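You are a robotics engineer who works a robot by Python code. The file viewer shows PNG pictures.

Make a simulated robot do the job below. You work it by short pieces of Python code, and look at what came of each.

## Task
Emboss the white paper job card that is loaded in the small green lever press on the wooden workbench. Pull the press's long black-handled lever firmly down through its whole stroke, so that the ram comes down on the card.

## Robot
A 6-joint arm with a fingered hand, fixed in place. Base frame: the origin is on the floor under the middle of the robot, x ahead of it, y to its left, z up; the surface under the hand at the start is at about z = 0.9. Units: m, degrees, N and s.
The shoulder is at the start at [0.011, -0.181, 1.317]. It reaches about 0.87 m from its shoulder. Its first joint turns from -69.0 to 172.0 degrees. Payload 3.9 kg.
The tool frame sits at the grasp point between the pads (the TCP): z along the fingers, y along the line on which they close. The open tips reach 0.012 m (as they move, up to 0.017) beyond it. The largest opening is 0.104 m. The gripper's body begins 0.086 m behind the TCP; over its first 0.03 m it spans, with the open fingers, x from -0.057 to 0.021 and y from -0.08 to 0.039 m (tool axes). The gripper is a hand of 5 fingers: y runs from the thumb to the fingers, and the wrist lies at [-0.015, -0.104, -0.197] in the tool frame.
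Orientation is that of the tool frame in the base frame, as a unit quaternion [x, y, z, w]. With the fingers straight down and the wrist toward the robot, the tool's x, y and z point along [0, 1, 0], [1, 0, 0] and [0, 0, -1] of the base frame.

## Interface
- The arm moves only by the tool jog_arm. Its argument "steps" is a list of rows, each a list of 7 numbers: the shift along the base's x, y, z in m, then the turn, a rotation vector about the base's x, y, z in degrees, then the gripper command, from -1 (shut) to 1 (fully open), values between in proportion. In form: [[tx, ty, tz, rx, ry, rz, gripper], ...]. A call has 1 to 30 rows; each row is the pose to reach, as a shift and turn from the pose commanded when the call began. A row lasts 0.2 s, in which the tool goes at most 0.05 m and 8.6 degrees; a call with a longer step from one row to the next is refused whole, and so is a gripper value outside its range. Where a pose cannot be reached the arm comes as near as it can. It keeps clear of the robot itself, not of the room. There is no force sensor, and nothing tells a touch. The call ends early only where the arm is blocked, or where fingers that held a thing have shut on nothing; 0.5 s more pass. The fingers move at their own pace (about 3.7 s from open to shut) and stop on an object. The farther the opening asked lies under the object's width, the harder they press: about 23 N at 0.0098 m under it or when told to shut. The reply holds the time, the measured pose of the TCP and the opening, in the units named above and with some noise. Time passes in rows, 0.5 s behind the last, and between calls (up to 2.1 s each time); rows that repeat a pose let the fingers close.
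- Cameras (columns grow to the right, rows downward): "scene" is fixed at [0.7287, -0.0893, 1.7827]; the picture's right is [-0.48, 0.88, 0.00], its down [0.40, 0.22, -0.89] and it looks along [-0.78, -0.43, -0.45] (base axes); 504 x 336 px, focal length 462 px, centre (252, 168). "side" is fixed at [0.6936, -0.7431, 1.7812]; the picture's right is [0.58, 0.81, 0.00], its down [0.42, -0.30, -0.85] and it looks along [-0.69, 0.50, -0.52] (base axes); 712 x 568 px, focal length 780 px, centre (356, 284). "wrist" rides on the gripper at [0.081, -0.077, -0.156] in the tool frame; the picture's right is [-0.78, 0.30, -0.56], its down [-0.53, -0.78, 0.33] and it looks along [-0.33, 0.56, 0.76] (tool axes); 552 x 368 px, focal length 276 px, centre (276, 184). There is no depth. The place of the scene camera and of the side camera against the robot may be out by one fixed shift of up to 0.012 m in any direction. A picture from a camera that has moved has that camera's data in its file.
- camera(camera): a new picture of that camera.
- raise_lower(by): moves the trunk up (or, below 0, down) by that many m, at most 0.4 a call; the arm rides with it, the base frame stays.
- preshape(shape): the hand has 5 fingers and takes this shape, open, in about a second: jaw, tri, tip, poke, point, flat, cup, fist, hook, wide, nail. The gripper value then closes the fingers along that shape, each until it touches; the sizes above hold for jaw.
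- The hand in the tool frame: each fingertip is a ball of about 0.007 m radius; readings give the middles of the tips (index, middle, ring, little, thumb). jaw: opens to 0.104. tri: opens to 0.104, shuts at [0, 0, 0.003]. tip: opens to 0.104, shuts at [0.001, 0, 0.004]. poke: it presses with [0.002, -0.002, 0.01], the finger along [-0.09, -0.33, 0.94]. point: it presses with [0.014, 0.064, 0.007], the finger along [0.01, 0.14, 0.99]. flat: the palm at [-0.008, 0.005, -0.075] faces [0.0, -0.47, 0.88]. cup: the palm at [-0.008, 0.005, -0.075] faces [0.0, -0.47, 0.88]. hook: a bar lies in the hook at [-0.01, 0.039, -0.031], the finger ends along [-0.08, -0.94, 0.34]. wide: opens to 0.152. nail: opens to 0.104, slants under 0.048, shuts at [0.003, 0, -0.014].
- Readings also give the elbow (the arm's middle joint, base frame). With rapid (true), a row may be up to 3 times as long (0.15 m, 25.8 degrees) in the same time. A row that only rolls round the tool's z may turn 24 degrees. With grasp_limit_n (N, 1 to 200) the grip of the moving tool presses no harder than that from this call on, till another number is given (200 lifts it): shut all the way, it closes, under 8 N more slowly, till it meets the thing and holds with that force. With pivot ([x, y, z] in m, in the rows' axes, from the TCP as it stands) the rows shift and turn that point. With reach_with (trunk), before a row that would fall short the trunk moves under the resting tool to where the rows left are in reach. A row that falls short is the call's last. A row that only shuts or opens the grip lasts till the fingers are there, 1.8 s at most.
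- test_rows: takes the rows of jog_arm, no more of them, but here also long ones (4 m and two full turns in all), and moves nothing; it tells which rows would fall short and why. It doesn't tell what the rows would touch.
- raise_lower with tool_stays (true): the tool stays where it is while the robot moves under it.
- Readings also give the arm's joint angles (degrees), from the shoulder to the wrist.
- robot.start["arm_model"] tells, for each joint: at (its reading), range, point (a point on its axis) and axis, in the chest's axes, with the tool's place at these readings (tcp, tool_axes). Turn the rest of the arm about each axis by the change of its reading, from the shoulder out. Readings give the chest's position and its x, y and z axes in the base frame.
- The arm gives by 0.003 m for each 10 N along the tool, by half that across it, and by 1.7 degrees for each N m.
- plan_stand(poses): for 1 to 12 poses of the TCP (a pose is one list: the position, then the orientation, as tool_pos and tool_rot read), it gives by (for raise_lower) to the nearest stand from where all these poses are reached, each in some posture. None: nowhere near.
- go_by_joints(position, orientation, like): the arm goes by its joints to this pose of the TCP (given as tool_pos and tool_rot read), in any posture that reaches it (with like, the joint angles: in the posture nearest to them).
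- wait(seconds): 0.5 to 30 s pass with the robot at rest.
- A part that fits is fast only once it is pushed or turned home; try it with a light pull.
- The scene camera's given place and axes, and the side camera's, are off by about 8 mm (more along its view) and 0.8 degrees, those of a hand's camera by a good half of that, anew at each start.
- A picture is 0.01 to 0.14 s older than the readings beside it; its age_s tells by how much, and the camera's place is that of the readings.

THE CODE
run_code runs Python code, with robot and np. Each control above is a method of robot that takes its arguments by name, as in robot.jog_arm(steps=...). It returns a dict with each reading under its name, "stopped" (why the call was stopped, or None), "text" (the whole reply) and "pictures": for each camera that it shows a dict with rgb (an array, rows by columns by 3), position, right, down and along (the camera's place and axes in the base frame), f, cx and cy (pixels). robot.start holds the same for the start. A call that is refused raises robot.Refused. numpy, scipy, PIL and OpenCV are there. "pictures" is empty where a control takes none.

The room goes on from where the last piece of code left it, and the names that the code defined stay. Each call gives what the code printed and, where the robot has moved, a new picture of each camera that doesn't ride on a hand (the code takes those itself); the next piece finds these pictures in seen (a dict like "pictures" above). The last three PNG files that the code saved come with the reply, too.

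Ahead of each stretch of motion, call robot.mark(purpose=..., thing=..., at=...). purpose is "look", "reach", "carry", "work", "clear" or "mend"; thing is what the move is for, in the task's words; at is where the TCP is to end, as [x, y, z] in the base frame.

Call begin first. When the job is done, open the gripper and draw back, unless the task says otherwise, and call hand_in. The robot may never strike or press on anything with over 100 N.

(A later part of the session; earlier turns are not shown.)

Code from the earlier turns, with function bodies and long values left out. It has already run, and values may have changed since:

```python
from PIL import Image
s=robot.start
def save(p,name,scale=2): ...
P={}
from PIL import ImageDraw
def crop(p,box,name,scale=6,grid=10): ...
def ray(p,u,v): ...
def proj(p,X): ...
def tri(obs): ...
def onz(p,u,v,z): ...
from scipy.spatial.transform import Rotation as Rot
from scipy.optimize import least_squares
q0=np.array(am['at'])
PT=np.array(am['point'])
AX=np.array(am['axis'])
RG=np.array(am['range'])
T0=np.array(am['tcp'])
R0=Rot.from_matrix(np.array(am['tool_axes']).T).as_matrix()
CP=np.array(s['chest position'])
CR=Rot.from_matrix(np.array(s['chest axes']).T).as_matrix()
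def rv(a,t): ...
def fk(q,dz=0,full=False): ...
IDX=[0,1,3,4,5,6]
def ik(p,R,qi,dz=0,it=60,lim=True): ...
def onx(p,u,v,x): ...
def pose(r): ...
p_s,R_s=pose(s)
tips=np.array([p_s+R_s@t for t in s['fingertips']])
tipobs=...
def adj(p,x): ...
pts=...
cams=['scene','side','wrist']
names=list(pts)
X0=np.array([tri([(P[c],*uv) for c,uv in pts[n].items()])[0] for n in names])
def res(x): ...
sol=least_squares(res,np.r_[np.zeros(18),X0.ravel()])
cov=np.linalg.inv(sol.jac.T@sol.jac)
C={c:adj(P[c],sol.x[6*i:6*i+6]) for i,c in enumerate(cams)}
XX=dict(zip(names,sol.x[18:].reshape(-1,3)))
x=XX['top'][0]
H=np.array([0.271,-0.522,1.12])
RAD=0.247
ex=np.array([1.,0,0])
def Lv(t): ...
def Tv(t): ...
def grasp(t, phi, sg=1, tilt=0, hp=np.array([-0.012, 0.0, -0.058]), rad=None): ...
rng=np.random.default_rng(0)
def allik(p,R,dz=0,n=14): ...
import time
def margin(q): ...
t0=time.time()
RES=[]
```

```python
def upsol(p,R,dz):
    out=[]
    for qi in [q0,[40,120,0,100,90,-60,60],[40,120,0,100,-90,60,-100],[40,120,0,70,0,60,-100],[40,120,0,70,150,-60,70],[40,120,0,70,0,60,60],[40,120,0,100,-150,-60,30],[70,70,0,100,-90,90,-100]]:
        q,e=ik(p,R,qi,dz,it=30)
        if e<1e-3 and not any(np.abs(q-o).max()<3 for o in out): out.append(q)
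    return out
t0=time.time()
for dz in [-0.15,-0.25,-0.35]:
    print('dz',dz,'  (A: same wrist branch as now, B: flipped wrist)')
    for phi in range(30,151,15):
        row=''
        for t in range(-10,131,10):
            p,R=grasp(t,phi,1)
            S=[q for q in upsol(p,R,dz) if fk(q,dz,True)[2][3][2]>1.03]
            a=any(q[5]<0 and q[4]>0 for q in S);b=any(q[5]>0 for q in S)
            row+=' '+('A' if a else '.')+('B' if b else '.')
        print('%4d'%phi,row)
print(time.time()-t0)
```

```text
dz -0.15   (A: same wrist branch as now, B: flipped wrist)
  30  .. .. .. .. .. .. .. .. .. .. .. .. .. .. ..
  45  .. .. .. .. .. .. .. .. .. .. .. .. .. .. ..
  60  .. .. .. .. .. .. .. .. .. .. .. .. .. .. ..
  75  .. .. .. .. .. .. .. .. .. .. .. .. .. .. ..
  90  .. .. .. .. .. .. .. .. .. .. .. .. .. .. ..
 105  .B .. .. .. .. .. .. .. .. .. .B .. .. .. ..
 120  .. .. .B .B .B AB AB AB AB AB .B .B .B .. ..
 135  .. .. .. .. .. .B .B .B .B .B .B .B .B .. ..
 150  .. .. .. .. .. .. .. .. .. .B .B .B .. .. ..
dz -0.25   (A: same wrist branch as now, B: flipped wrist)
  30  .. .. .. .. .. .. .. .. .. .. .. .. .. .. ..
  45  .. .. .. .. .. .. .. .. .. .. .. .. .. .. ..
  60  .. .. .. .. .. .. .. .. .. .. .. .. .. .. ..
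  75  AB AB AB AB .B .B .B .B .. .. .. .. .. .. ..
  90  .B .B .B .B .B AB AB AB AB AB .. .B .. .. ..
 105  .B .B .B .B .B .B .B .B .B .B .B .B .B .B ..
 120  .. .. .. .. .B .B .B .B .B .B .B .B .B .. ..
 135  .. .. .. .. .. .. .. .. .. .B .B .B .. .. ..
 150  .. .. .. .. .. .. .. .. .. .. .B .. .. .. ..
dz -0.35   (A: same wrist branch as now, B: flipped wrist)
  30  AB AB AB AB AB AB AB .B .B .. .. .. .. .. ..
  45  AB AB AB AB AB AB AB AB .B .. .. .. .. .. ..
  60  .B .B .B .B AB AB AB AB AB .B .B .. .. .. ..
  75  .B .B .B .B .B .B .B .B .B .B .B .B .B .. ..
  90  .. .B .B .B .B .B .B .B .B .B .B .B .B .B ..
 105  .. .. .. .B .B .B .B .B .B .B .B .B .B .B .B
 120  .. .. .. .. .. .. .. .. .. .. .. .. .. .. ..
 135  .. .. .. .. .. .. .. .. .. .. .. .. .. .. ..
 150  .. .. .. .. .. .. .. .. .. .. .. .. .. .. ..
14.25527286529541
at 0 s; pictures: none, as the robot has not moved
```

```python
t0=time.time()
# hand pitched by a about -x (a=0 fingers down; a>0 fingers swing toward -y), yaw psi about the tool's z, side lean b about y
def hand(a,psi,b):
    return Rot.from_rotvec([-np.radians(a),0,0]).as_matrix()@Rot.from_rotvec([0,np.radians(b),0]).as_matrix()@Rot.from_rotvec([0,0,np.radians(psi)]).as_matrix()@np.array([[0,1,0],[1,0,0],[0,0,-1.]])
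OUT=[]
for dz in [0.03,-0.07,-0.17,-0.27]:
  for psi in range(-135,91,45):
    for b in [-20,0,20,40,60]:
      for off in [0,-20,-40,-60,-80]:
        qs=[];q=q0;last=None
        for t in range(-10,131,10):
            R=hand(t+off,psi,b);p=H+0.255*Lv(t)+R@[0,0,0.02]
            q2,e=ik(p,R,q,dz,it=30)
            if e>1e-3 or (qs and np.abs(q2-q).max()>50):break
            q=q2;qs.append(q);last=t
        if last is not None and last>=70:
            OUT.append((dz,psi,b,off,last,qs));print(dz,psi,b,off,last,np.round(qs[0][IDX]),np.round(qs[min(10,len(qs)-1)][IDX]),round(min(fk(q,dz,True)[2][3][2] for q in qs[:12]),2))
print(time.time()-t0)
```

```text
-0.27 90 -20 -80 80 [103.  70.  39. 140. -96. -21.] [  78.   63.  121.  135. -114.  -17.] 1.04
3.0268471240997314
at 0 s; pictures: none, as the robot has not moved
```

```python
# sample joint space, keep postures whose palm point lies on the handle's arc
def fkv(Q):
    N=len(Q);R=np.tile(CR,(N,1,1));t=np.tile(CP,(N,1));pts=[]
    for i in range(7):
        pts.append(R@PT[i]+t)
        if i==2:continue
        Ri=Rot.from_rotvec(np.radians(Q[:,i]-q0[i])[:,None]*AX[i]).as_matrix()
        t=t+np.einsum('nij,nj->ni',R,PT[i]-Ri@PT[i]);R=R@Ri
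    return R@T0+t,R@R0,np.stack(pts,1)
HP=np.array([-0.015,0,-0.058])
t0=time.time()
Q=rng.uniform(RG[:,0],RG[:,1],(1500000,7));Q[:,6]=0;Q[:,1]=rng.uniform(40,147,len(Q))
pp,RR,pt=fkv(Q);pal=pp+RR@HP;hh=RR@np.array([0,0.6,0.8])
k=np.abs(pal[:,0]-H[0])<0.025
Q,pal,hh,pt=Q[k],pal[k],hh[k],pt[k];del pp,RR
print(time.time()-t0,len(Q))
dzs=[0.03,-0.1,-0.2,-0.3,-0.4];ts=[-10,20,50,80,100,120]
im=Image.new('RGB',(250*len(ts),250*len(dzs)),'white');d=ImageDraw.Draw(im)
for i,dz in enumerate(dzs):
    for j,t in enumerate(ts):
        cx,cy=250*j+125,250*i+125
        for r in [30,60,90,120]: d.ellipse([cx-r,cy-r,cx+r,cy+r],outline=(200,200,200))
        d.line([cx-120,cy,cx+120,cy],fill=(200,200,200));d.line([cx,cy-120,cx,cy+120],fill=(200,200,200))
        d.text((cx-120,cy-120),f'dz {dz} t {t}',fill='black')
        k=(np.linalg.norm(pal+[0,0,dz]-(H+RAD*Lv(t)),axis=1)<0.03)&(pt[:,3,2]+dz>1.03)
        for q,h in zip(Q[k],hh[k]):
            a=np.degrees(np.arccos(-h[2]));n=np.hypot(h[0],h[1])
            if a>124:continue
            x,y=cx+a*h[1]/n,cy-a*h[0]/n   # right = +y, up = +x
            col=(220,0,0) if (q[5]<0 and q[4]>0) else (255,160,0) if q[5]<0 else (0,0,220) if q[4]<0 else (0,170,170)
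            d.ellipse([x-1.5,y-1.5,x+1.5,y+1.5],fill=col)
        d.ellipse([cx+(90-t)-4,cy-4,cx+(90-t)+4,cy+4],outline=(0,160,0),width=2)
im.save('a.png')
```

```text
2.7866084575653076 102008
at 0 s; pictures: a.png
```

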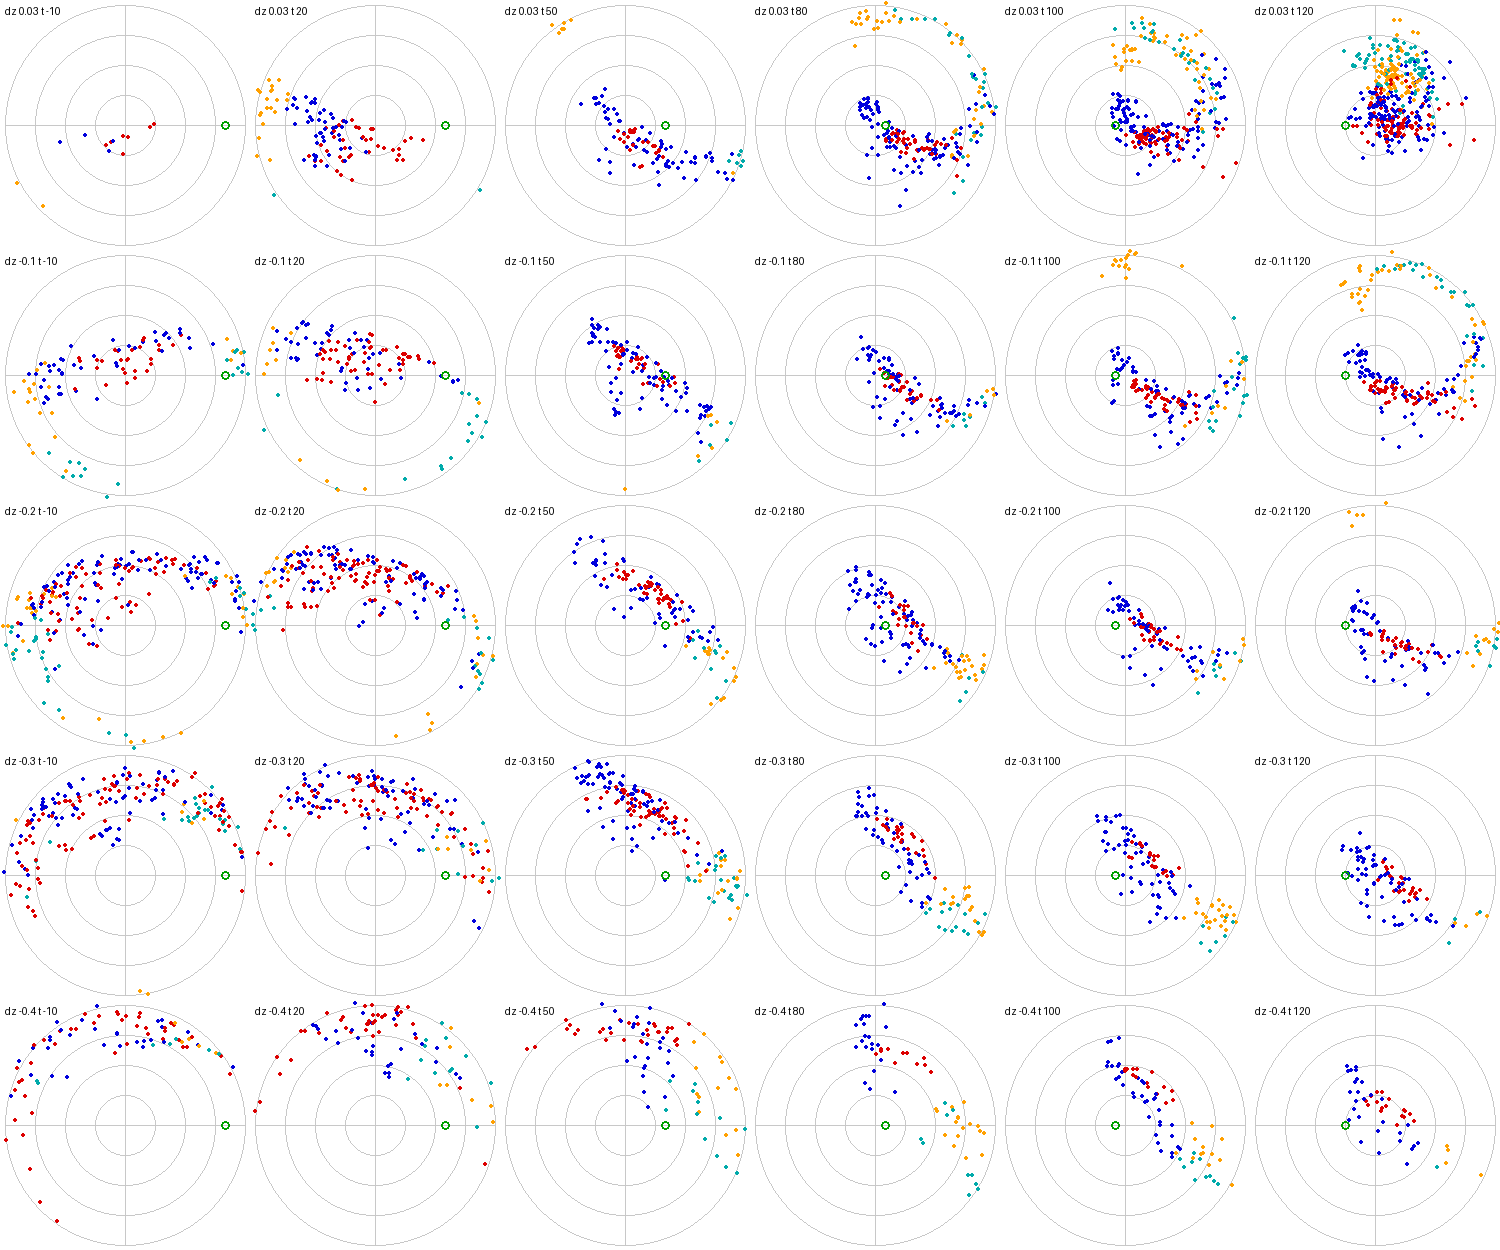

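```python
def smin(q,dz=0):
    pp,RR,pts,axs=fk(q,dz,True);J=np.r_[np.cross(axs[IDX],pp-pts[IDX]).T,0.25*axs[IDX].T]
    return np.linalg.svd(J)[1][-1]*np.sign(np.linalg.det(J))
t0=time.time();B={}
for dz in [-0.22,-0.26,-0.30,-0.34,-0.38]:
   for phi in range(60,116,10):
    p,R=grasp(-10,phi,1)
    for q in upsol(p,R,dz):
        qs=[q];last=-10
        for t in range(-5,141,5):
            p,R=grasp(t,phi,1);q2,e=ik(p,R,qs[-1],dz,it=30)
            if e>5e-4 or np.abs(q2-qs[-1]).max()>30:break
            qs.append(q2);last=t
        if last>=90:
            qs=np.array(qs);B[dz,phi,round(qs[0,0])]=qs
            print(dz,phi,last,np.round(qs[0][IDX]),np.round(qs[20][IDX]),'marg',round(min(margin(q) for q in qs[:23]),1),'smin',np.round([smin(q) for q in qs[:23:4]],3),'elbz',round(min(fk(q,dz,True)[2][3][2] for q in qs[:23]),2))
print(time.time()-t0)
W=C['wrist']
for z in [1.14,1.155,1.17]: print(z,onz(W,186,289,z),onz(W,198,264,z),onz(W,204,288,z))
for z in [1.04,1.06,1.08,1.1]: print(z,onz(W,174,291,z))
print('back edge',onz(C['scene'],70,324,.9),onz(C['scene'],155,253,.9))
print('column top',onx(C['scene'],107,326,.311))
print('knob',tri([(C['scene'],260,310.5),(C['side'],234,494)]))
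```

```text
-0.22 90 95 [  83.   73.   45.  -54.  105. -126.] [  48.   85.  134.  -86.  101. -135.] marg 6.0 smin [0.025 0.029 0.028 0.023 0.015 0.003] elbz 1.08
-0.22 90 95 [  34.   96.   54.   -8.   91. -144.] [  45.   90.  134.  -84.   96. -135.] marg 6.0 smin [-0.026 -0.029 -0.028 -0.023 -0.015 -0.003] elbz 1.11
-0.22 100 115 [  13.  104.   49.   15.  101. -154.] [  30.  114.  130.  -70.   77. -143.] marg 7.8 smin [-0.035 -0.046 -0.052 -0.052 -0.048 -0.04 ] elbz 1.18
-0.26 80 90 [  34.  101.   55.  -10.   82. -140.] [  52.   93.  134.  -85.   91. -136.] marg 9.7 smin [-0.035 -0.045 -0.05  -0.046 -0.033 -0.006] elbz 1.09
-0.26 90 110 [  18.  107.   49.   10.   92. -149.] [  37.  115.  130.  -70.   75. -143.] marg 7.4 smin [-0.038 -0.053 -0.062 -0.064 -0.057 -0.041] elbz 1.16
-0.26 100 120 [   1.  112.   41.   29.  106. -155.] [  30.  124.  125.  -60.   73. -150.] marg 9.2 smin [-0.033 -0.056 -0.071 -0.078 -0.074 -0.061] elbz 1.18
-0.3 70 90 [  32.  108.   55.  -10.   74. -136.] [  55.  100.  134.  -84.   81. -137.] marg 10.3 smin [-0.044 -0.057 -0.064 -0.062 -0.047 -0.014] elbz 1.07
-0.3 80 110 [  20.  111.   48.    7.   84. -145.] [  43.  117.  129.  -71.   70. -144.] marg 7.8 smin [-0.042 -0.059 -0.07  -0.074 -0.065 -0.044] elbz 1.14
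-0.3 90 115 [   5.  115.   40.   25.   97. -150.] [  36.  126.  124.  -60.   70. -151.] marg 12.4 smin [-0.033 -0.058 -0.075 -0.084 -0.08  -0.064] elbz 1.16
-0.34 60 90 [  28.  115.   53.  -11.   68. -132.] [  57.  107.  133.  -85.   71. -137.] marg 11.2 smin [-0.051 -0.064 -0.073 -0.073 -0.06  -0.021] elbz 1.05
-0.34 70 105 [  19.  117.   46.    5.   78. -140.] [  48.  120.  128.  -71.   64. -144.] marg 8.7 smin [-0.044 -0.063 -0.076 -0.081 -0.074 -0.048] elbz 1.08
-0.34 80 115 [   6.  119.   37.   21.   91. -145.] [  41.  128.  123.  -60.   65. -151.] marg 13.4 smin [-0.032 -0.059 -0.078 -0.088 -0.086 -0.068] elbz 1.14
-0.38 60 100 [  16.  123.   42.    3.   73. -135.] [  50.  123.  126.  -73.   57. -144.] marg 10.1 smin [-0.043 -0.065 -0.079 -0.084 -0.08  -0.053] elbz 1.04
-0.38 70 115 [   4.  125.   30.   20.   86. -140.] [  45.  130.  122.  -61.   59. -152.] marg 14.4 smin [-0.025 -0.058 -0.079 -0.09  -0.09  -0.072] elbz 1.1
1.4596703052520752
1.14 [ 0.2916 -0.4666  1.14  ] [ 0.336  -0.4667  1.14  ] [ 0.3048 -0.4946  1.14  ]
1.155 [ 0.2894 -0.4626  1.155 ] [ 0.3324 -0.4627  1.155 ] [ 0.3021 -0.4898  1.155 ]
1.17 [ 0.2871 -0.4586  1.17  ] [ 0.3288 -0.4587  1.17  ] [ 0.2994 -0.4849  1.17  ]
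1.04 [ 0.2947 -0.473   1.04  ]
1.06 [ 0.2921 -0.4684  1.06  ]
1.08 [ 0.2895 -0.4638  1.08  ]
1.1 [ 0.2869 -0.4592  1.1   ]
back edge [ 0.1783 -0.9415  0.9   ] [-0.1578 -0.9409  0.9   ]
column top [ 0.311  -0.6293  1.1581]
knob (array([ 0.0522, -0.458 ,  1.0524]), [array([-0. ,  0.1]), array([-0.1, -0.2])])
at 0 s; pictures: none, as the robot has not moved
```

```python
def pl(p,R): return list(map(float,p))+list(map(float,Rot.from_matrix(R).as_quat()))
HP=np.array([-0.015,-0.001,-0.060])
for phi in [80,85,90]:
    r=robot.plan_stand(poses=[pl(*grasp(-10,phi,hp=np.array([-0.015,0,-0.015])))]+[pl(*grasp(t,phi,hp=HP)) for t in [-10,10,30,50,70,80,90,100,110]])
    print(phi,r['text'])
PHI=85;DZ=-0.30
p,R=grasp(-10,PHI,hp=np.array([-0.015,0,-0.015]));qpre,e=ik(p,R,[12,113,0,45,15,90,-147],DZ);print('pre',p,qpre,e,smin(qpre))
q=qpre
for t in range(-10,126,10):
    q,e=ik(*grasp(t,PHI,hp=HP),q,DZ);f=fk(q,DZ,True)
    print(t,np.round(q[IDX]),round(e,4),'elbow',np.round(f[2][3],2),'wrist',np.round(f[2][5],2),'cam',np.round(f[0]+f[1]@[0.081,-0.077,-0.156],2))
box=np.array([[x,y,z] for x in(-0.058,0.024) for y in(-0.068,0,0.074) for z in(-0.129,-0.06,0.011)])
for d1 in [0,-0.1,-0.13,-0.16]:
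    q=q0
    for d in np.linspace(0,d1,8): q,e=ik(p_s,R_s,q,d)
    print('d1',d1,np.round(q[IDX]),round(e,4),round(smin(q),3))
    for u in np.linspace(0,1,7):
        pp,RR=fk(q+(qpre-q)*u,d1);print('   ',np.round(pp,3),round((pp+box@RR.T)[:,2].min(),3))
```

```text
80 by: None
85 by: None
90 by: None
pre [ 0.2723 -0.5528  1.3806] [ -11.5888  117.1767    0.       19.9206   36.2838  106.61   -149.7747] 0.008446286595270368 -0.006531168046024708
-10 [  12.  114.   44.   17.   91. -148.] 0.0 elbow [ 0.01 -0.48  1.15] wrist [ 0.16 -0.69  1.34] cam [ 0.19 -0.67  1.44]
0 [  19.  115.   53.    7.   88. -150.] 0.0001 elbow [-0.   -0.48  1.16] wrist [ 0.16 -0.65  1.37] cam [ 0.19 -0.61  1.46]
10 [  24.  116.   61.   -2.   85. -152.] 0.0001 elbow [-0.02 -0.48  1.16] wrist [ 0.16 -0.6   1.39] cam [ 0.19 -0.55  1.47]
20 [  29.  117.   70.   -9.   82. -153.] 0.0001 elbow [-0.03 -0.48  1.17] wrist [ 0.16 -0.56  1.4 ] cam [ 0.19 -0.49  1.47]
30 [  32.  119.   78.  -17.   80. -154.] 0.0 elbow [-0.05 -0.47  1.17] wrist [ 0.16 -0.51  1.4 ] cam [ 0.19 -0.43  1.46]
40 [  35.  120.   87.  -24.   77. -154.] 0.0 elbow [-0.06 -0.47  1.17] wrist [ 0.16 -0.46  1.39] cam [ 0.19 -0.37  1.44]
50 [  37.  121.   95.  -31.   75. -154.] 0.0 elbow [-0.07 -0.47  1.17] wrist [ 0.16 -0.41  1.38] cam [ 0.19 -0.32  1.41]
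60 [  39.  122.  103.  -38.   72. -153.] 0.0 elbow [-0.07 -0.46  1.17] wrist [ 0.16 -0.37  1.35] cam [ 0.19 -0.27  1.37]
70 [  40.  122.  111.  -46.   70. -152.] 0.0 elbow [-0.08 -0.46  1.17] wrist [ 0.16 -0.33  1.32] cam [ 0.19 -0.23  1.32]
80 [  40.  123.  119.  -55.   69. -150.] 0.0 elbow [-0.08 -0.46  1.17] wrist [ 0.16 -0.3   1.29] cam [ 0.19 -0.2   1.27]
90 [  39.  123.  127.  -65.   68. -147.] 0.0001 elbow [-0.08 -0.46  1.18] wrist [ 0.16 -0.28  1.25] cam [ 0.19 -0.18  1.21]
100 [  37.  122.  134.  -76.   68. -143.] 0.0001 elbow [-0.07 -0.46  1.18] wrist [ 0.16 -0.26  1.2 ] cam [ 0.19 -0.17  1.15]
110 [  33.  120.  141.  -89.   71. -139.] 0.0 elbow [-0.05 -0.47  1.17] wrist [ 0.16 -0.25  1.16] cam [ 0.19 -0.17  1.09]
120 [  34.  102.  144. -106.   92. -141.] 0.0202 elbow [-0.   -0.51  1.09] wrist [ 0.17 -0.25  1.12] cam [ 0.2  -0.19  1.04]
d1 0 [ 33. 137. 107. 135. -74.  12.] 0.0 0.071
    [ 0.294 -0.414  1.473] 1.462
    [ 0.398 -0.533  1.588] 1.537
    [ 0.415 -0.645  1.722] 1.668
    [ 0.368 -0.69   1.829] 1.715
    [ 0.317 -0.655  1.863] 1.727
    [ 0.295 -0.587  1.804] 1.662
    [ 0.272 -0.545  1.678] 1.599
d1 -0.1 [ 20. 147.  80. 154. -81.  -4.] 0.042 0.081
    [ 0.303 -0.427  1.447] 1.43
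    [ 0.386 -0.582  1.534] 1.485
    [ 0.382 -0.705  1.658] 1.605
    [ 0.327 -0.736  1.763] 1.648
    [ 0.288 -0.676  1.794] 1.663
    [ 0.285 -0.592  1.723] 1.585
    [ 0.272 -0.545  1.578] 1.499
d1 -0.13 [ 16. 147.  71. 158. -86.  -7.] 0.0653 0.075
    [ 0.305 -0.44   1.432] 1.412
    [ 0.38  -0.605  1.505] 1.456
    [ 0.368 -0.734  1.621] 1.568
    [ 0.311 -0.762  1.729] 1.616
    [ 0.278 -0.693  1.765] 1.635
    [ 0.282 -0.599  1.695] 1.558
    [ 0.272 -0.545  1.548] 1.469
d1 -0.16 [ 11. 147.  61. 161. -91. -10.] 0.0886 0.066
    [ 0.305 -0.456  1.417] 1.394
    [ 0.37  -0.628  1.474] 1.428
    [ 0.349 -0.762  1.584] 1.53
    [ 0.292 -0.787  1.694] 1.583
    [ 0.267 -0.71   1.735] 1.604
    [ 0.28  -0.606  1.667] 1.531
    [ 0.272 -0.545  1.518] 1.439
at 0 s; pictures: scene, side
```

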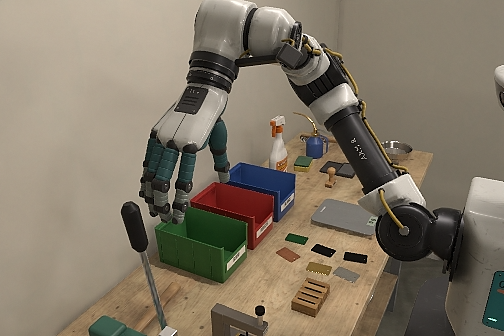

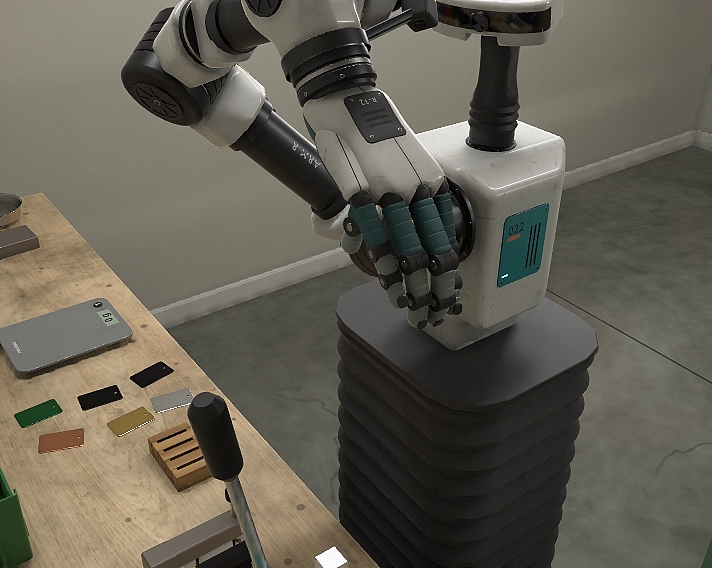

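```python
t0=time.time()
for phi in [60,70,80,90,100]:
    o=[]
    for t in [-10,20,50,70,80,90,100,110]:
        r=robot.plan_stand(poses=[pl(*grasp(t,phi,hp=HP))]);o.append((t,r.get('by')))
    print(phi,o,round(time.time()-t0))
print(r['text'])
```

```text
60 [(-10, -0.3), (20, -0.3), (50, -0.3), (70, -0.3), (80, -0.3), (90, -0.4), (100, 0.0), (110, 0.0)] 0
70 [(-10, -0.3), (20, -0.3), (50, -0.3), (70, -0.3), (80, -0.3), (90, -0.3), (100, -0.4), (110, -0.4)] 1
80 [(-10, -0.3), (20, -0.3), (50, -0.3), (70, -0.3), (80, -0.3), (90, -0.3), (100, -0.3), (110, -0.4)] 1
90 [(-10, None), (20, -0.3), (50, -0.3), (70, -0.3), (80, -0.3), (90, -0.3), (100, -0.3), (110, -0.3)] 2
100 [(-10, -0.2), (20, -0.2), (50, -0.2), (70, -0.2), (80, -0.2), (90, -0.2), (100, 0.0), (110, 0.0)] 2
by: 0.0
at 0 s; pictures: scene, side
```

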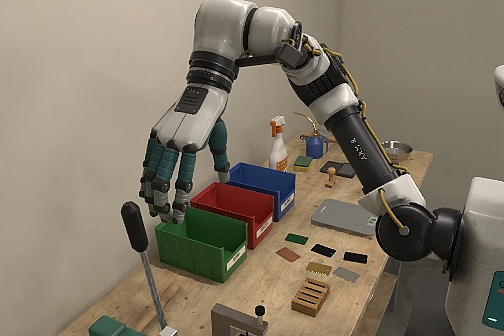

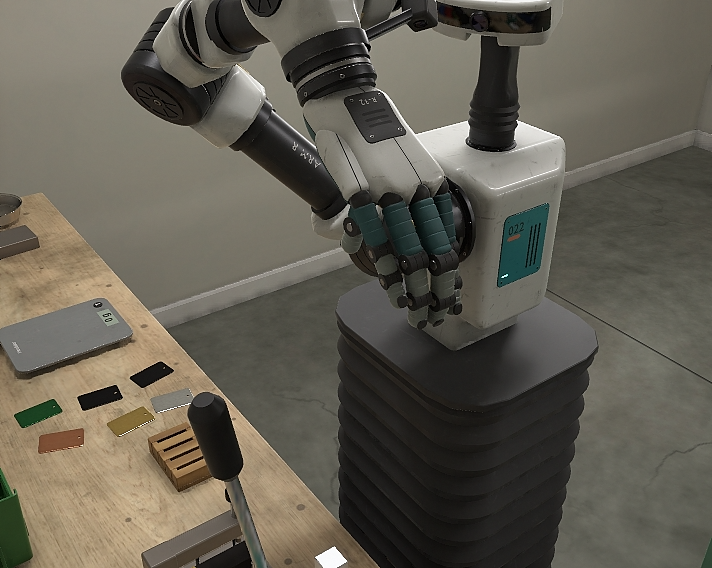

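```python
for DZ in [-0.30,-0.33]:
  for ph in [40,50,60,65,70]:
    p,R=grasp(-10,ph,hp=np.array([-0.015,0,-0.012]));q,e=ik(p,R,[30,110,0,55,-10,74,-136],DZ)
    path=np.array([fk(q0+(q-q0)*u,0)[0] for u in np.linspace(0,1,21)])
    a,b=path[0],path[-1];u=np.clip((path-a)@(b-a)/((b-a)@(b-a)),0,1);dev=np.linalg.norm(path-a-u[:,None]*(b-a),axis=1).max()
    print(DZ,ph,np.round(q[IDX]),round(e,4),round(smin(q),3),'dev',round(dev,3),'len',round(np.linalg.norm(np.diff(path,axis=0),axis=1).sum(),2),'zmax',path[:,2].max().round(2),'ymin',path[:,1].min().round(2))
def phi_of(t): return float(np.interp(t,[-10,60],[68,85]))
r=robot.plan_stand(poses=[pl(*grasp(-10,60,hp=np.array([-0.015,0,-0.012])))]+[pl(*grasp(t,phi_of(t),hp=HP)) for t in [-10,10,30,50,70,80,90,100,108]]);print(r['text'])
for DZ in [-0.30,-0.32]:
    q=[30,110,0,55,-10,74,-136]
    for t in range(-10,116,10):
        q,e=ik(*grasp(t,phi_of(t),hp=HP),q,DZ);print(DZ,t,np.round(q[IDX]),round(e,4),round(smin(q),3),np.round(fk(q,DZ,True)[2][3],2))
```

```text
-0.3 40 [  57.  105.   64.  -59.   68. -109.] 0.0 -0.041 dev 0.258 len 0.88 zmax 1.91 ymin -0.6
-0.3 50 [  49.  105.   57.  -42.   70. -121.] 0.0 -0.041 dev 0.246 len 0.85 zmax 1.91 ymin -0.62
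-0.3 60 [  37.  108.   50.  -22.   75. -133.] 0.0001 -0.041 dev 0.231 len 0.82 zmax 1.9 ymin -0.64
-0.3 65 [  29.  109.   45.  -11.   79. -138.] 0.0 -0.039 dev 0.225 len 0.8 zmax 1.89 ymin -0.64
-0.3 70 [  21.  111.   41.    0.   85. -143.] 0.0 -0.036 dev 0.221 len 0.8 zmax 1.89 ymin -0.65
-0.33 40 [  45.  113.   59.  -44.   64. -114.] 0.0001 -0.052 dev 0.226 len 0.83 zmax 1.92 ymin -0.61
-0.33 50 [  38.  113.   52.  -27.   68. -126.] 0.0 -0.048 dev 0.215 len 0.81 zmax 1.91 ymin -0.62
-0.33 60 [  26.  114.   43.   -9.   77. -136.] 0.0 -0.041 dev 0.207 len 0.8 zmax 1.91 ymin -0.64
-0.33 65 [  18.  116.   38.    1.   82. -141.] 0.0001 -0.035 dev 0.205 len 0.79 zmax 1.9 ymin -0.65
-0.33 70 [   8.  117.   30.   13.   90. -144.] 0.0 -0.025 dev 0.207 len 0.8 zmax 1.9 ymin -0.66
by: -0.3
-0.3 -10 [  32.  108.   56.  -12.   73. -135.] 0.0 -0.045 [-0.02 -0.5   1.12]
-0.3 0 [  34.  111.   62.  -15.   73. -139.] 0.0001 -0.052 [-0.03 -0.49  1.13]
-0.3 10 [  35.  113.   68.  -17.   73. -143.] 0.0001 -0.058 [-0.04 -0.49  1.14]
-0.3 20 [  37.  114.   75.  -21.   74. -146.] 0.0 -0.064 [-0.05 -0.48  1.14]
-0.3 30 [  38.  116.   82.  -25.   74. -148.] 0.0 -0.07 [-0.05 -0.48  1.15]
-0.3 40 [  39.  118.   89.  -29.   73. -151.] 0.0 -0.074 [-0.06 -0.47  1.16]
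-0.3 50 [  39.  120.   96.  -33.   73. -152.] 0.0 -0.077 [-0.07 -0.47  1.16]
-0.3 60 [  39.  122.  103.  -38.   72. -153.] 0.0 -0.078 [-0.07 -0.46  1.17]
-0.3 70 [  40.  122.  111.  -46.   70. -152.] 0.0 -0.074 [-0.08 -0.46  1.17]
-0.3 80 [  40.  123.  119.  -55.   69. -150.] 0.0 -0.066 [-0.08 -0.46  1.17]
-0.3 90 [  39.  123.  127.  -65.   68. -147.] 0.0001 -0.055 [-0.08 -0.46  1.18]
-0.3 100 [  37.  122.  134.  -76.   68. -143.] 0.0001 -0.041 [-0.07 -0.46  1.18]
-0.3 110 [  33.  120.  141.  -89.   71. -139.] 0.0 -0.025 [-0.05 -0.47  1.17]
-0.32 -10 [  26.  113.   52.   -4.   74. -137.] 0.0 -0.047 [-0.02 -0.49  1.13]
-0.32 0 [  28.  115.   58.   -7.   74. -142.] 0.0001 -0.055 [-0.03 -0.48  1.14]
-0.32 10 [  30.  117.   65.  -11.   74. -145.] 0.0 -0.062 [-0.04 -0.48  1.14]
-0.32 20 [  32.  119.   72.  -14.   74. -149.] 0.0 -0.069 [-0.05 -0.47  1.15]
-0.32 30 [  34.  121.   79.  -19.   74. -151.] 0.0 -0.075 [-0.06 -0.47  1.15]
-0.32 40 [  35.  123.   86.  -23.   74. -154.] 0.0 -0.081 [-0.07 -0.46  1.16]
-0.32 50 [  36.  124.   93.  -28.   73. -156.] 0.0 -0.085 [-0.07 -0.46  1.17]
-0.32 60 [  37.  126.  100.  -33.   72. -157.] 0.0 -0.087 [-0.08 -0.45  1.17]
-0.32 70 [  38.  127.  109.  -41.   70. -156.] 0.0 -0.084 [-0.09 -0.45  1.17]
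-0.32 80 [  38.  127.  117.  -50.   68. -154.] 0.0 -0.077 [-0.09 -0.45  1.17]
-0.32 90 [  38.  127.  124.  -60.   66. -151.] 0.0 -0.066 [-0.09 -0.44  1.17]
-0.32 100 [  37.  127.  132.  -71.   66. -147.] 0.0001 -0.052 [-0.08 -0.45  1.17]
-0.32 110 [  34.  125.  138.  -84.   68. -142.] 0.0001 -0.035 [-0.07 -0.45  1.17]
at 0 s; pictures: scene, side
```

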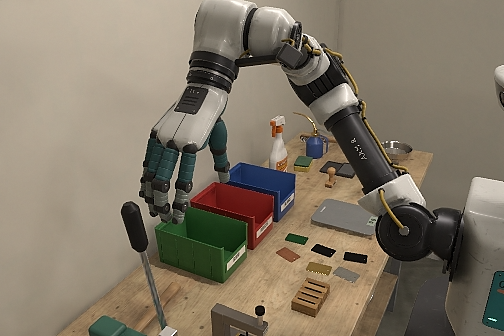

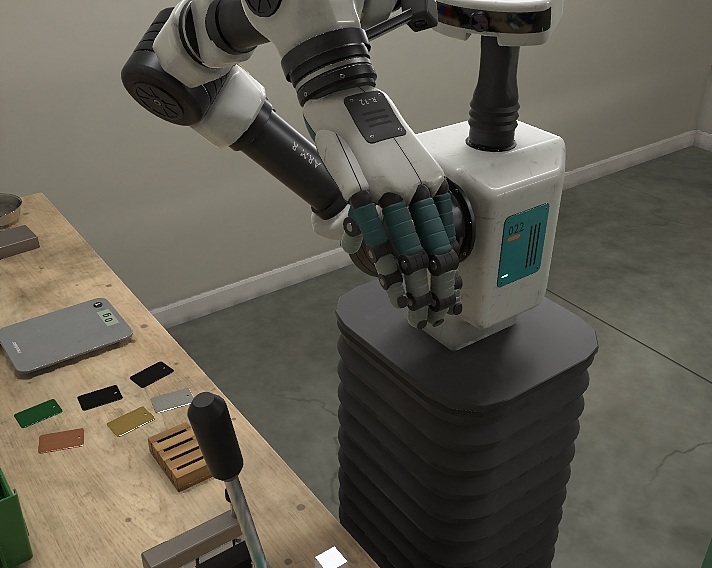

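```python
pp,RR,pts0,axs0=fk(q0,0,True)
for c,sc_ in [('scene',3),('side',2)]:
    im=Image.fromarray(np.asarray(P[c]['rgb']).astype(np.uint8));im=im.resize((im.width*sc_,im.height*sc_),Image.LANCZOS);d=ImageDraw.Draw(im)
    def circ(X,r,col):
        u=proj(C[c],X)*sc_;z=(X-C[c]['position'])@C[c]['along'];rr=r*C[c]['f']/z*sc_
        d.ellipse([u[0]-rr,u[1]-rr,u[0]+rr,u[1]+rr],outline=col)
    for u in np.linspace(0,1,6): circ(pts0[1]+u*(pts0[3]-pts0[1]),0.05,'red')
    for k in [-0.06,0.06]: circ(pts0[3]+k*axs0[3],0.045,'yellow')
    for k in [-0.05,0,0.1,0.2]: circ(pts0[4]+k*axs0[4],0.045,'cyan')
    circ(pts0[5],0.045,'lime')
    im.save(c+'_m.png')
KN=np.array([0.052,-0.458,1.052])
def spheres(q,dz):
    pp,RR,pts,axs=fk(q,dz,True)
    return [(pts[1]+u*(pts[3]-pts[1]),0.05) for u in np.linspace(0,1,12)]+[(pts[3]+k*axs[3],0.045) for k in(-0.06,-0.03,0.03,0.06)]+[(pts[4]+k*axs[4],0.045) for k in(-0.05,0,0.05,0.1,0.2)]
def clr(q,dz):
    v=[np.linalg.norm(X-KN)-r-0.012 for X,r in spheres(q,dz)];return round(min(v),3),int(np.argmin(v))
for DZ,phs in [(-0.32,[55,60,65,70]),(-0.28,[65,70,75,80]),(-0.25,[75,80,85]),(-0.22,[80,85,90,95])]:
  for ph in phs:
    o=[]
    for hp,dp in [([-0.015,0,-0.012],0),(HP,10)]:
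        p,R=grasp(-10,ph+dp,hp=np.array(hp));q,e=ik(p,R,[20,110,0,50,5,84,-140],DZ);o+=[np.round(q[IDX]),round(e,3),round(smin(q),3),clr(q,DZ)]
    print(DZ,ph,*o)
```

```text
-0.32 55 [  36.  111.   50.  -23.   72. -130.] 0.0 -0.045 (np.float64(0.02), 12) [  29.  113.   54.   -9.   71. -135.] 0.0 -0.048 (np.float64(0.017), 12)
-0.32 60 [  30.  112.   46.  -13.   76. -135.] 0.0 -0.042 (np.float64(0.017), 12) [  24.  113.   51.   -1.   76. -139.] 0.0 -0.046 (np.float64(0.016), 12)
-0.32 65 [  22.  114.   41.   -3.   81. -140.] 0.0 -0.038 (np.float64(0.014), 12) [  19.  115.   47.    7.   81. -143.] 0.0 -0.043 (np.float64(0.014), 12)
-0.32 70 [  13.  115.   34.    9.   88. -144.] 0.0 -0.03 (np.float64(0.011), 12) [  12.  116.   43.   15.   87. -146.] 0.0 -0.039 (np.float64(0.012), 12)
-0.28 65 [  38.  105.   49.  -20.   79. -135.] 0.0 -0.037 (np.float64(0.014), 12) [  32.  105.   55.   -9.   78. -139.] 0.0 -0.041 (np.float64(0.014), 12)
-0.28 70 [  29.  107.   45.   -8.   83. -141.] 0.0 -0.036 (np.float64(0.017), 12) [  25.  107.   52.    0.   83. -143.] 0.0 -0.041 (np.float64(0.017), 12)
-0.28 75 [  19.  109.   40.    4.   89. -146.] 0.0 -0.033 (np.float64(0.019), 12) [  18.  109.   49.    9.   88. -147.] 0.0 -0.04 (np.float64(0.02), 12)
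-0.28 80 [   7.  112.   33.   17.   96. -150.] 0.0 -0.026 (np.float64(0.022), 12) [  11.  112.   45.   18.   94. -150.] 0.0 -0.038 (np.float64(0.023), 12)
-0.25 75 [  31.  102.   45.  -10.   87. -143.] 0.0 -0.031 (np.float64(0.017), 12) [  29.  102.   53.   -3.   86. -144.] 0.0 -0.036 (np.float64(0.017), 12)
-0.25 80 [  19.  105.   41.    3.   92. -149.] 0.0 -0.031 (np.float64(0.025), 12) [  21.  105.   51.    7.   91. -149.] 0.0 -0.037 (np.float64(0.024), 12)
-0.25 85 [   6.  109.   35.   17.   99. -153.] 0.0 -0.026 (np.float64(0.032), 12) [  12.  108.   47.   17.   97. -152.] 0.0 -0.037 (np.float64(0.031), 12)
-0.22 80 [  33.   98.   45.  -11.   91. -145.] 0.0 -0.025 (np.float64(0.02), 12) [  32.   97.   54.   -6.   90. -144.] 0.0 -0.028 (np.float64(0.016), 12)
-0.22 85 [  18.  102.   41.    4.   96. -152.] 0.0 -0.028 (np.float64(0.032), 12) [  22.  101.   52.    5.   95. -150.] 0.0 -0.033 (np.float64(0.027), 12)
-0.22 90 [   4.  106.   36.   19.  103. -156.] 0.0 -0.026 (np.float64(0.044), 12) [  13.  104.   49.   16.  101. -154.] 0.0 -0.035 (np.float64(0.039), 12)
-0.22 95 [ -13.  110.   27.   36.  113. -159.] 0.0 -0.016 (np.float64(0.053), 12) [   3.  107.   46.   25.  108. -158.] 0.0 -0.035 (np.float64(0.049), 12)
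at 0 s; pictures: scene_m.png, side_m.png
```

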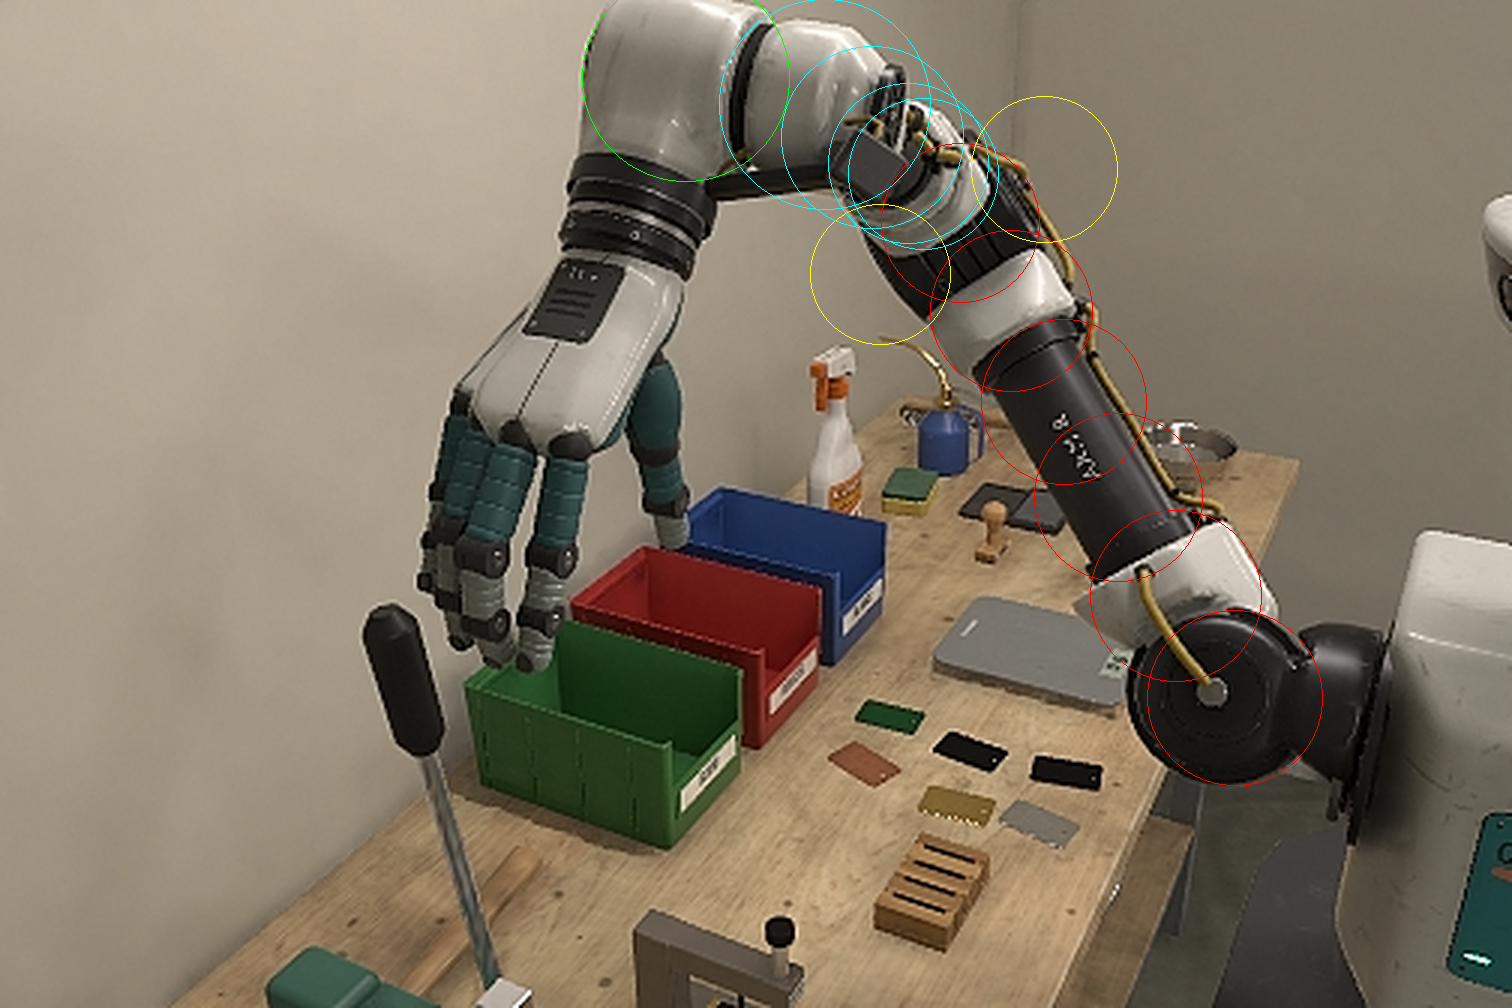

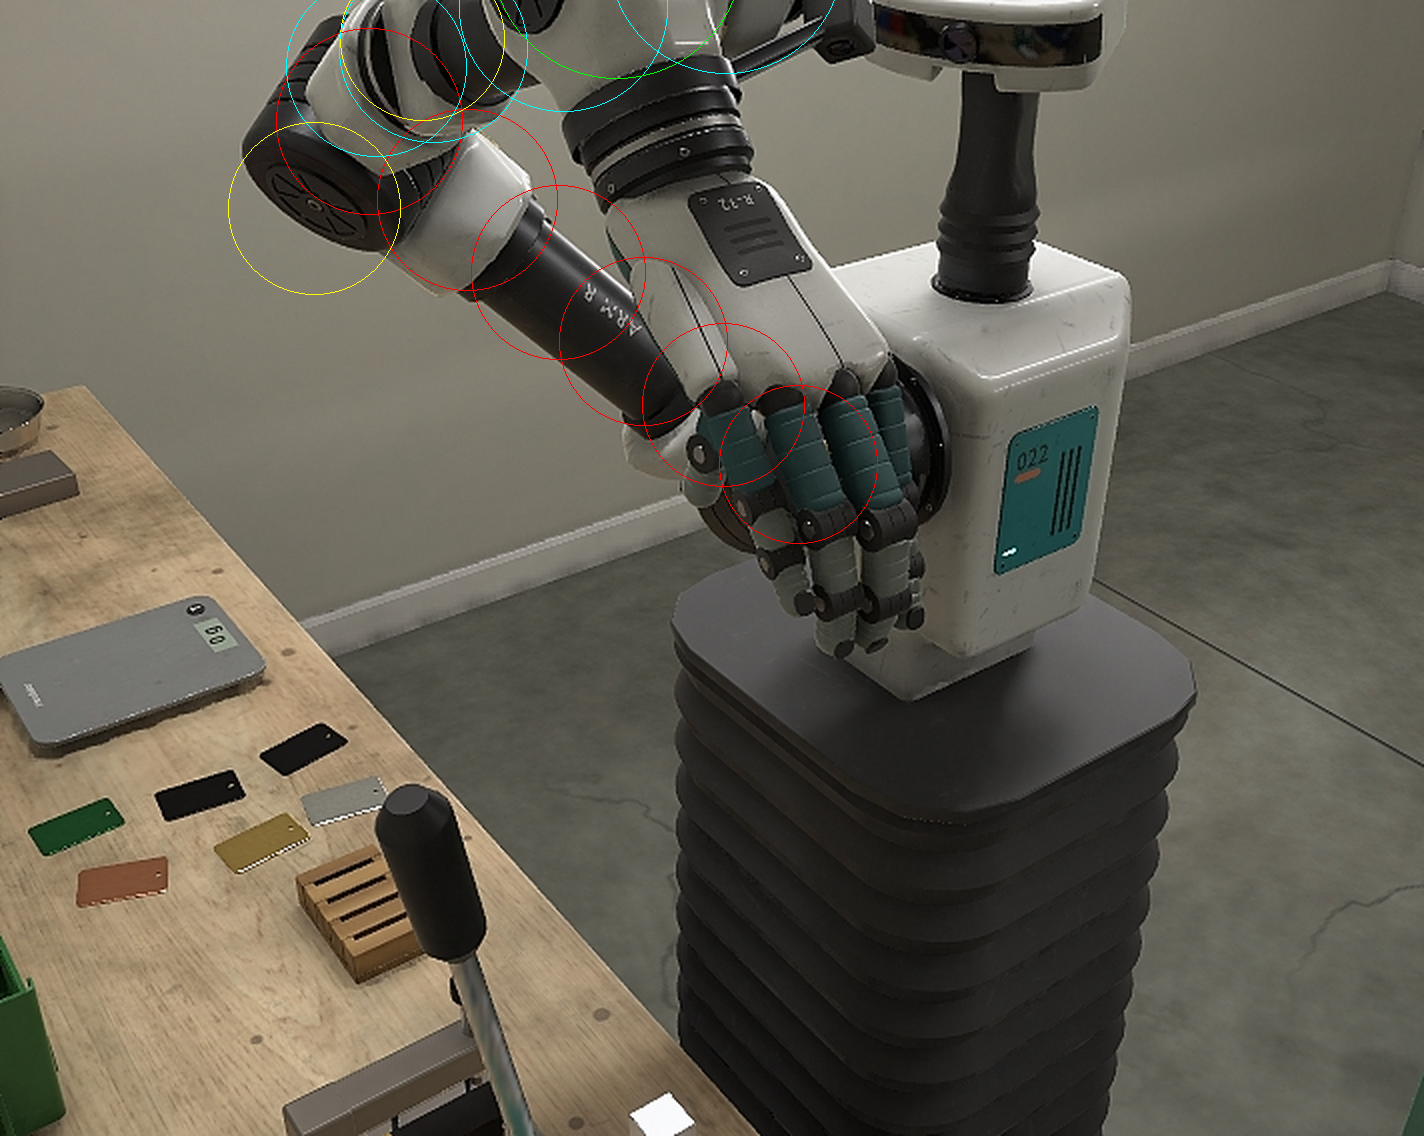

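```python
def cyl(X,c,a,hl,r):
    d=X-c;h=abs(d@a);rr=np.linalg.norm(d-(d@a)*a);return np.hypot(max(h-hl,0),max(rr-r,0))
OBS=[(KN,0.012)]+[(np.array([0.05,y,1.003]),0.016) for y in np.linspace(-0.57,-0.45,7)]
def clr(q,dz):
    pp,RR,pts,axs=fk(q,dz,True);u=pts[3]-pts[1];u/=np.linalg.norm(u)
    return round(float(min(min(cyl(X,pts[3],axs[3],0.062,0.048),cyl(X,pts[3]-0.06*u,u,0.04,0.055),cyl(X,pts[3]-0.17*u,u,0.1,0.035),cyl(X,pts[4]+0.07*axs[4],axs[4],0.15,0.045))-r for X,r in OBS)),3)
for DZ,pe,pa,pb in [(-0.25,80,90,95),(-0.26,80,90,92),(-0.27,77,88,90)]:
    q,e=ik(*grasp(-10,pe,hp=np.array([-0.015,0,-0.012])),[20,110,0,50,5,84,-140],DZ);print(DZ,'entry',np.round(q[IDX]),round(smin(q),3),clr(q,DZ))
    path=np.array([fk(q0+(q-q0)*u,0)[0] for u in np.linspace(0,1,21)])
    a,b=path[0],path[-1];u=np.clip((path-a)@(b-a)/((b-a)@(b-a)),0,1);print('dev',np.linalg.norm(path-a-u[:,None]*(b-a),axis=1).max())
    for t in [-10,10,30,50,70,90,100,110,115]:
        q,e=ik(*grasp(t,np.interp(t,[-10,60],[pa,pb]),hp=HP),q,DZ);print('  ',t,np.round(q[IDX]),round(e,4),round(smin(q),3),clr(q,DZ))
```

```text
-0.25 entry [  19.  105.   41.    3.   92. -149.] -0.031 0.032
dev 0.24893895096740964
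   -10 [  21.  105.   51.    7.   91. -149.] 0.0 -0.037 0.031
   10 [  30.  107.   66.   -9.   88. -151.] 0.0 -0.052 0.046
   30 [  36.  109.   82.  -23.   85. -152.] 0.0 -0.061 0.058
   50 [  38.  112.   98.  -36.   82. -152.] 0.0 -0.065 0.07
   70 [  38.  115.  114.  -50.   78. -150.] 0.0 -0.06 0.081
   90 [  33.  118.  129.  -67.   73. -145.] 0.0 -0.047 0.094
   100 [  27.  122.  136.  -77.   70. -140.] 0.0 -0.038 0.105
   110 [  19.  127.  142.  -89.   66. -133.] 0.0 -0.03 0.123
   115 [  14.  131.  144.  -96.   64. -127.] 0.0009 -0.025 0.138
-0.26 entry [  15.  108.   39.    8.   93. -149.] -0.031 0.031
dev 0.24206886659210006
   -10 [  17.  107.   49.   11.   92. -149.] 0.0 -0.038 0.031
   10 [  29.  109.   65.   -7.   88. -152.] 0.0 -0.054 0.046
   30 [  35.  111.   81.  -22.   84. -153.] 0.0 -0.064 0.058
   50 [  39.  113.   98.  -35.   80. -152.] 0.0 -0.068 0.069
   70 [  39.  116.  114.  -50.   76. -150.] 0.0 -0.061 0.078
   90 [  35.  118.  129.  -68.   72. -144.] 0.0 -0.046 0.087
   100 [  30.  120.  136.  -78.   70. -140.] 0.0 -0.036 0.094
   110 [  23.  124.  142.  -90.   68. -134.] 0.0 -0.026 0.105
   115 [  18.  127.  144.  -97.   67. -129.] 0.0063 -0.022 0.114
-0.27 entry [  18.  108.   40.    4.   90. -147.] -0.032 0.026
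dev 0.2373201030588371
   -10 [  17.  109.   49.   11.   91. -149.] 0.0001 -0.039 0.028
   10 [  28.  111.   64.   -6.   86. -151.] 0.0 -0.056 0.045
   30 [  35.  113.   81.  -21.   82. -153.] 0.0 -0.067 0.059
   50 [  39.  115.   97.  -35.   78. -152.] 0.0 -0.071 0.07
   70 [  39.  117.  113.  -49.   75. -150.] 0.0 -0.064 0.078
   90 [  36.  119.  129.  -67.   71. -145.] 0.0 -0.048 0.085
   100 [  32.  120.  136.  -78.   70. -141.] 0.0 -0.037 0.088
   110 [  26.  122.  142.  -90.   70. -135.] 0.0 -0.025 0.092
   115 [  22.  124.  144.  -97.   70. -131.] 0.0067 -0.02 0.096
at 0 s; pictures: none, as the robot has not moved
```

```python
DZ=-0.26
pe,Re=grasp(-10,80,hp=np.array([-0.015,0,-0.012]));qe,e=ik(pe,Re,[20,110,0,50,5,84,-140],DZ)
robot.mark(purpose='reach',thing="the press's black-handled lever",at=[float(v) for v in pe])
try:
    r=robot.go_by_joints(position=[float(v) for v in pe-[0,0,DZ]],orientation=[float(v) for v in Rot.from_matrix(Re).as_quat()],like=[float(v) for v in qe])
    print(r['text'],r['stopped'])
except robot.Refused as ex_: print('refused',ex_)
print(pe,qe)
```

```text
refused it found no way there; nothing moved
[ 0.2731 -0.5559  1.3801] [  15.0455  107.5901    0.       38.8922    7.7267   93.0098 -149.2504]
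at 0 s; pictures: scene, side
```

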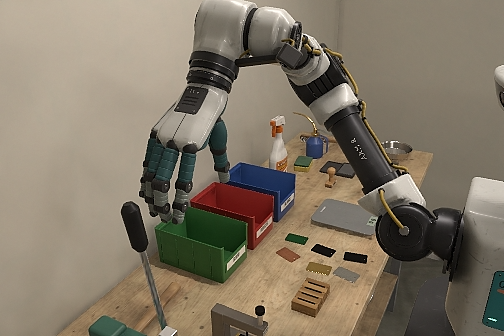

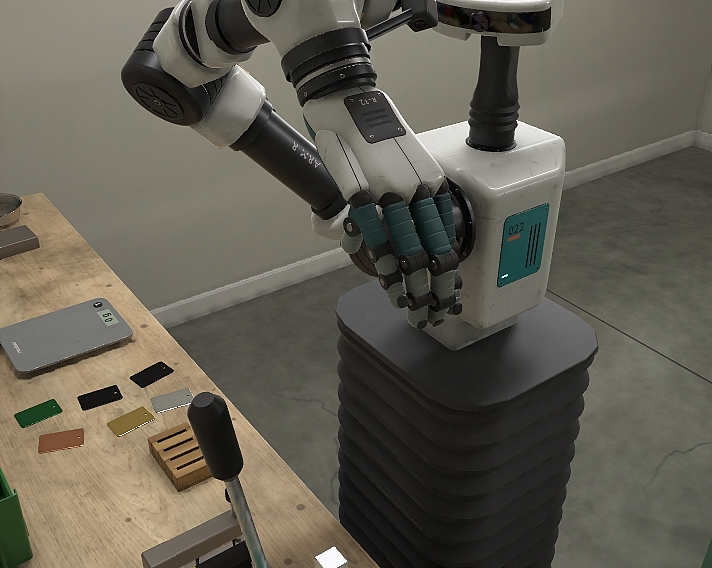

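```python
def rows_to(poses,p0,R0_,g):
    g=np.broadcast_to(g,(len(poses),))
    return [[float(v) for v in np.r_[p-p0,np.degrees(Rot.from_matrix(R@R0_.T).as_rotvec()),gi]] for (p,R),gi in zip(poses,g)]
print(robot.test_rows(steps=rows_to([(pe-[0,0,DZ],Re)],p_s,R_s,1))['text'])
def seg(a,b,n=13):
    pp,RR,_=fkv(a+(b-a)*np.linspace(0,1,n)[:,None])
    A,Bp=pp[0],pp[-1];u=np.clip((pp-A)@(Bp-A)/((Bp-A)@(Bp-A)+1e-9),0,1)
    ro=Rot.from_matrix(RR)
    return dict(len=np.linalg.norm(np.diff(pp,axis=0),axis=1).sum(),dev=np.linalg.norm(pp-A-u[:,None]*(Bp-A),axis=1).max(),rot=(ro[1:]*ro[:-1].inv()).magnitude().sum(),sink=min(A[2],Bp[2])-pp[:,2].min(),low=(pp[:,None]+np.einsum('nij,kj->nki',RR,box))[:,:,2].min(),pp=pp)
from scipy.optimize import minimize
def full(x): q=np.zeros(7);q[IDX]=x;return q
def cost(x):
    q=full(x);a,b=seg(q0,q),seg(q,qe)
    return a['len']+b['len']+0.15*(a['rot']+b['rot'])+0.0006*(np.abs(q-q0).sum()+np.abs(q-qe).sum())+10*max(0,1.45-min(a['low'],b['low']))+10*max(0,max(a['sink'],b['sink'])-0.03)
print({k:v for k,v in seg(q0,qe).items() if k!='pp'})
VIA=[]
for u in [0.3,0.5,0.7]:
    o=minimize(cost,(q0+(qe-q0)*u)[IDX],method='Powell',bounds=[(RG[i,0]+3,RG[i,1]-3) for i in IDX])
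    q=full(o.x);VIA.append((o.fun,q));print(round(o.fun,3),np.round(q),round(smin(q),3),fk(q)[0])
    for sg_ in (seg(q0,q),seg(q,qe)): print('   ',{k:round(float(v),3) for k,v in sg_.items() if k!='pp'})
```

```text
would fall short: row 1 (row 1: joint 4 at its end (1 is at the shoulder); short by 0.121 m and 55.0 degrees; another posture of the arm reaches the last pose; with reach_with the robot looks for a place from which the rows are in reach)
fingertips at the last pose, as now bent (base frame): [[0.332, -0.563, 1.646], [0.334, -0.559, 1.629], [0.333, -0.56, 1.612], [0.328, -0.575, 1.594], [0.217, -0.543, 1.643]]
{'len': np.float64(0.7925607261610919), 'dev': np.float64(0.242541950636992), 'rot': np.float64(4.829485790373142), 'sink': np.float64(0.0), 'low': np.float64(1.4640963300131808)}
1.618 [ 32. 102.   0. 105.  18. -31. -47.] 0.037 [ 0.4087 -0.5622  1.6938]
    {'len': 0.35, 'dev': 0.078, 'rot': 2.362, 'sink': 0.0, 'low': 1.464}
    {'len': 0.219, 'dev': 0.044, 'rot': 2.298, 'sink': 0.0, 'low': 1.556}
1.618 [ 32.  99.   0. 102.  15. -26. -49.] 0.028 [ 0.4143 -0.5716  1.6938]
    {'len': 0.356, 'dev': 0.074, 'rot': 2.425, 'sink': 0.0, 'low': 1.464}
    {'len': 0.207, 'dev': 0.034, 'rot': 2.254, 'sink': 0.0, 'low': 1.551}
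1.618 [ 32. 100.   0. 102.  16. -25. -49.] 0.028 [ 0.4152 -0.5654  1.6958]
    {'len': 0.357, 'dev': 0.075, 'rot': 2.428, 'sink': 0.0, 'low': 1.464}
    {'len': 0.208, 'dev': 0.036, 'rot': 2.25, 'sink': 0.0, 'low': 1.552}
at 0 s; pictures: scene, side
```

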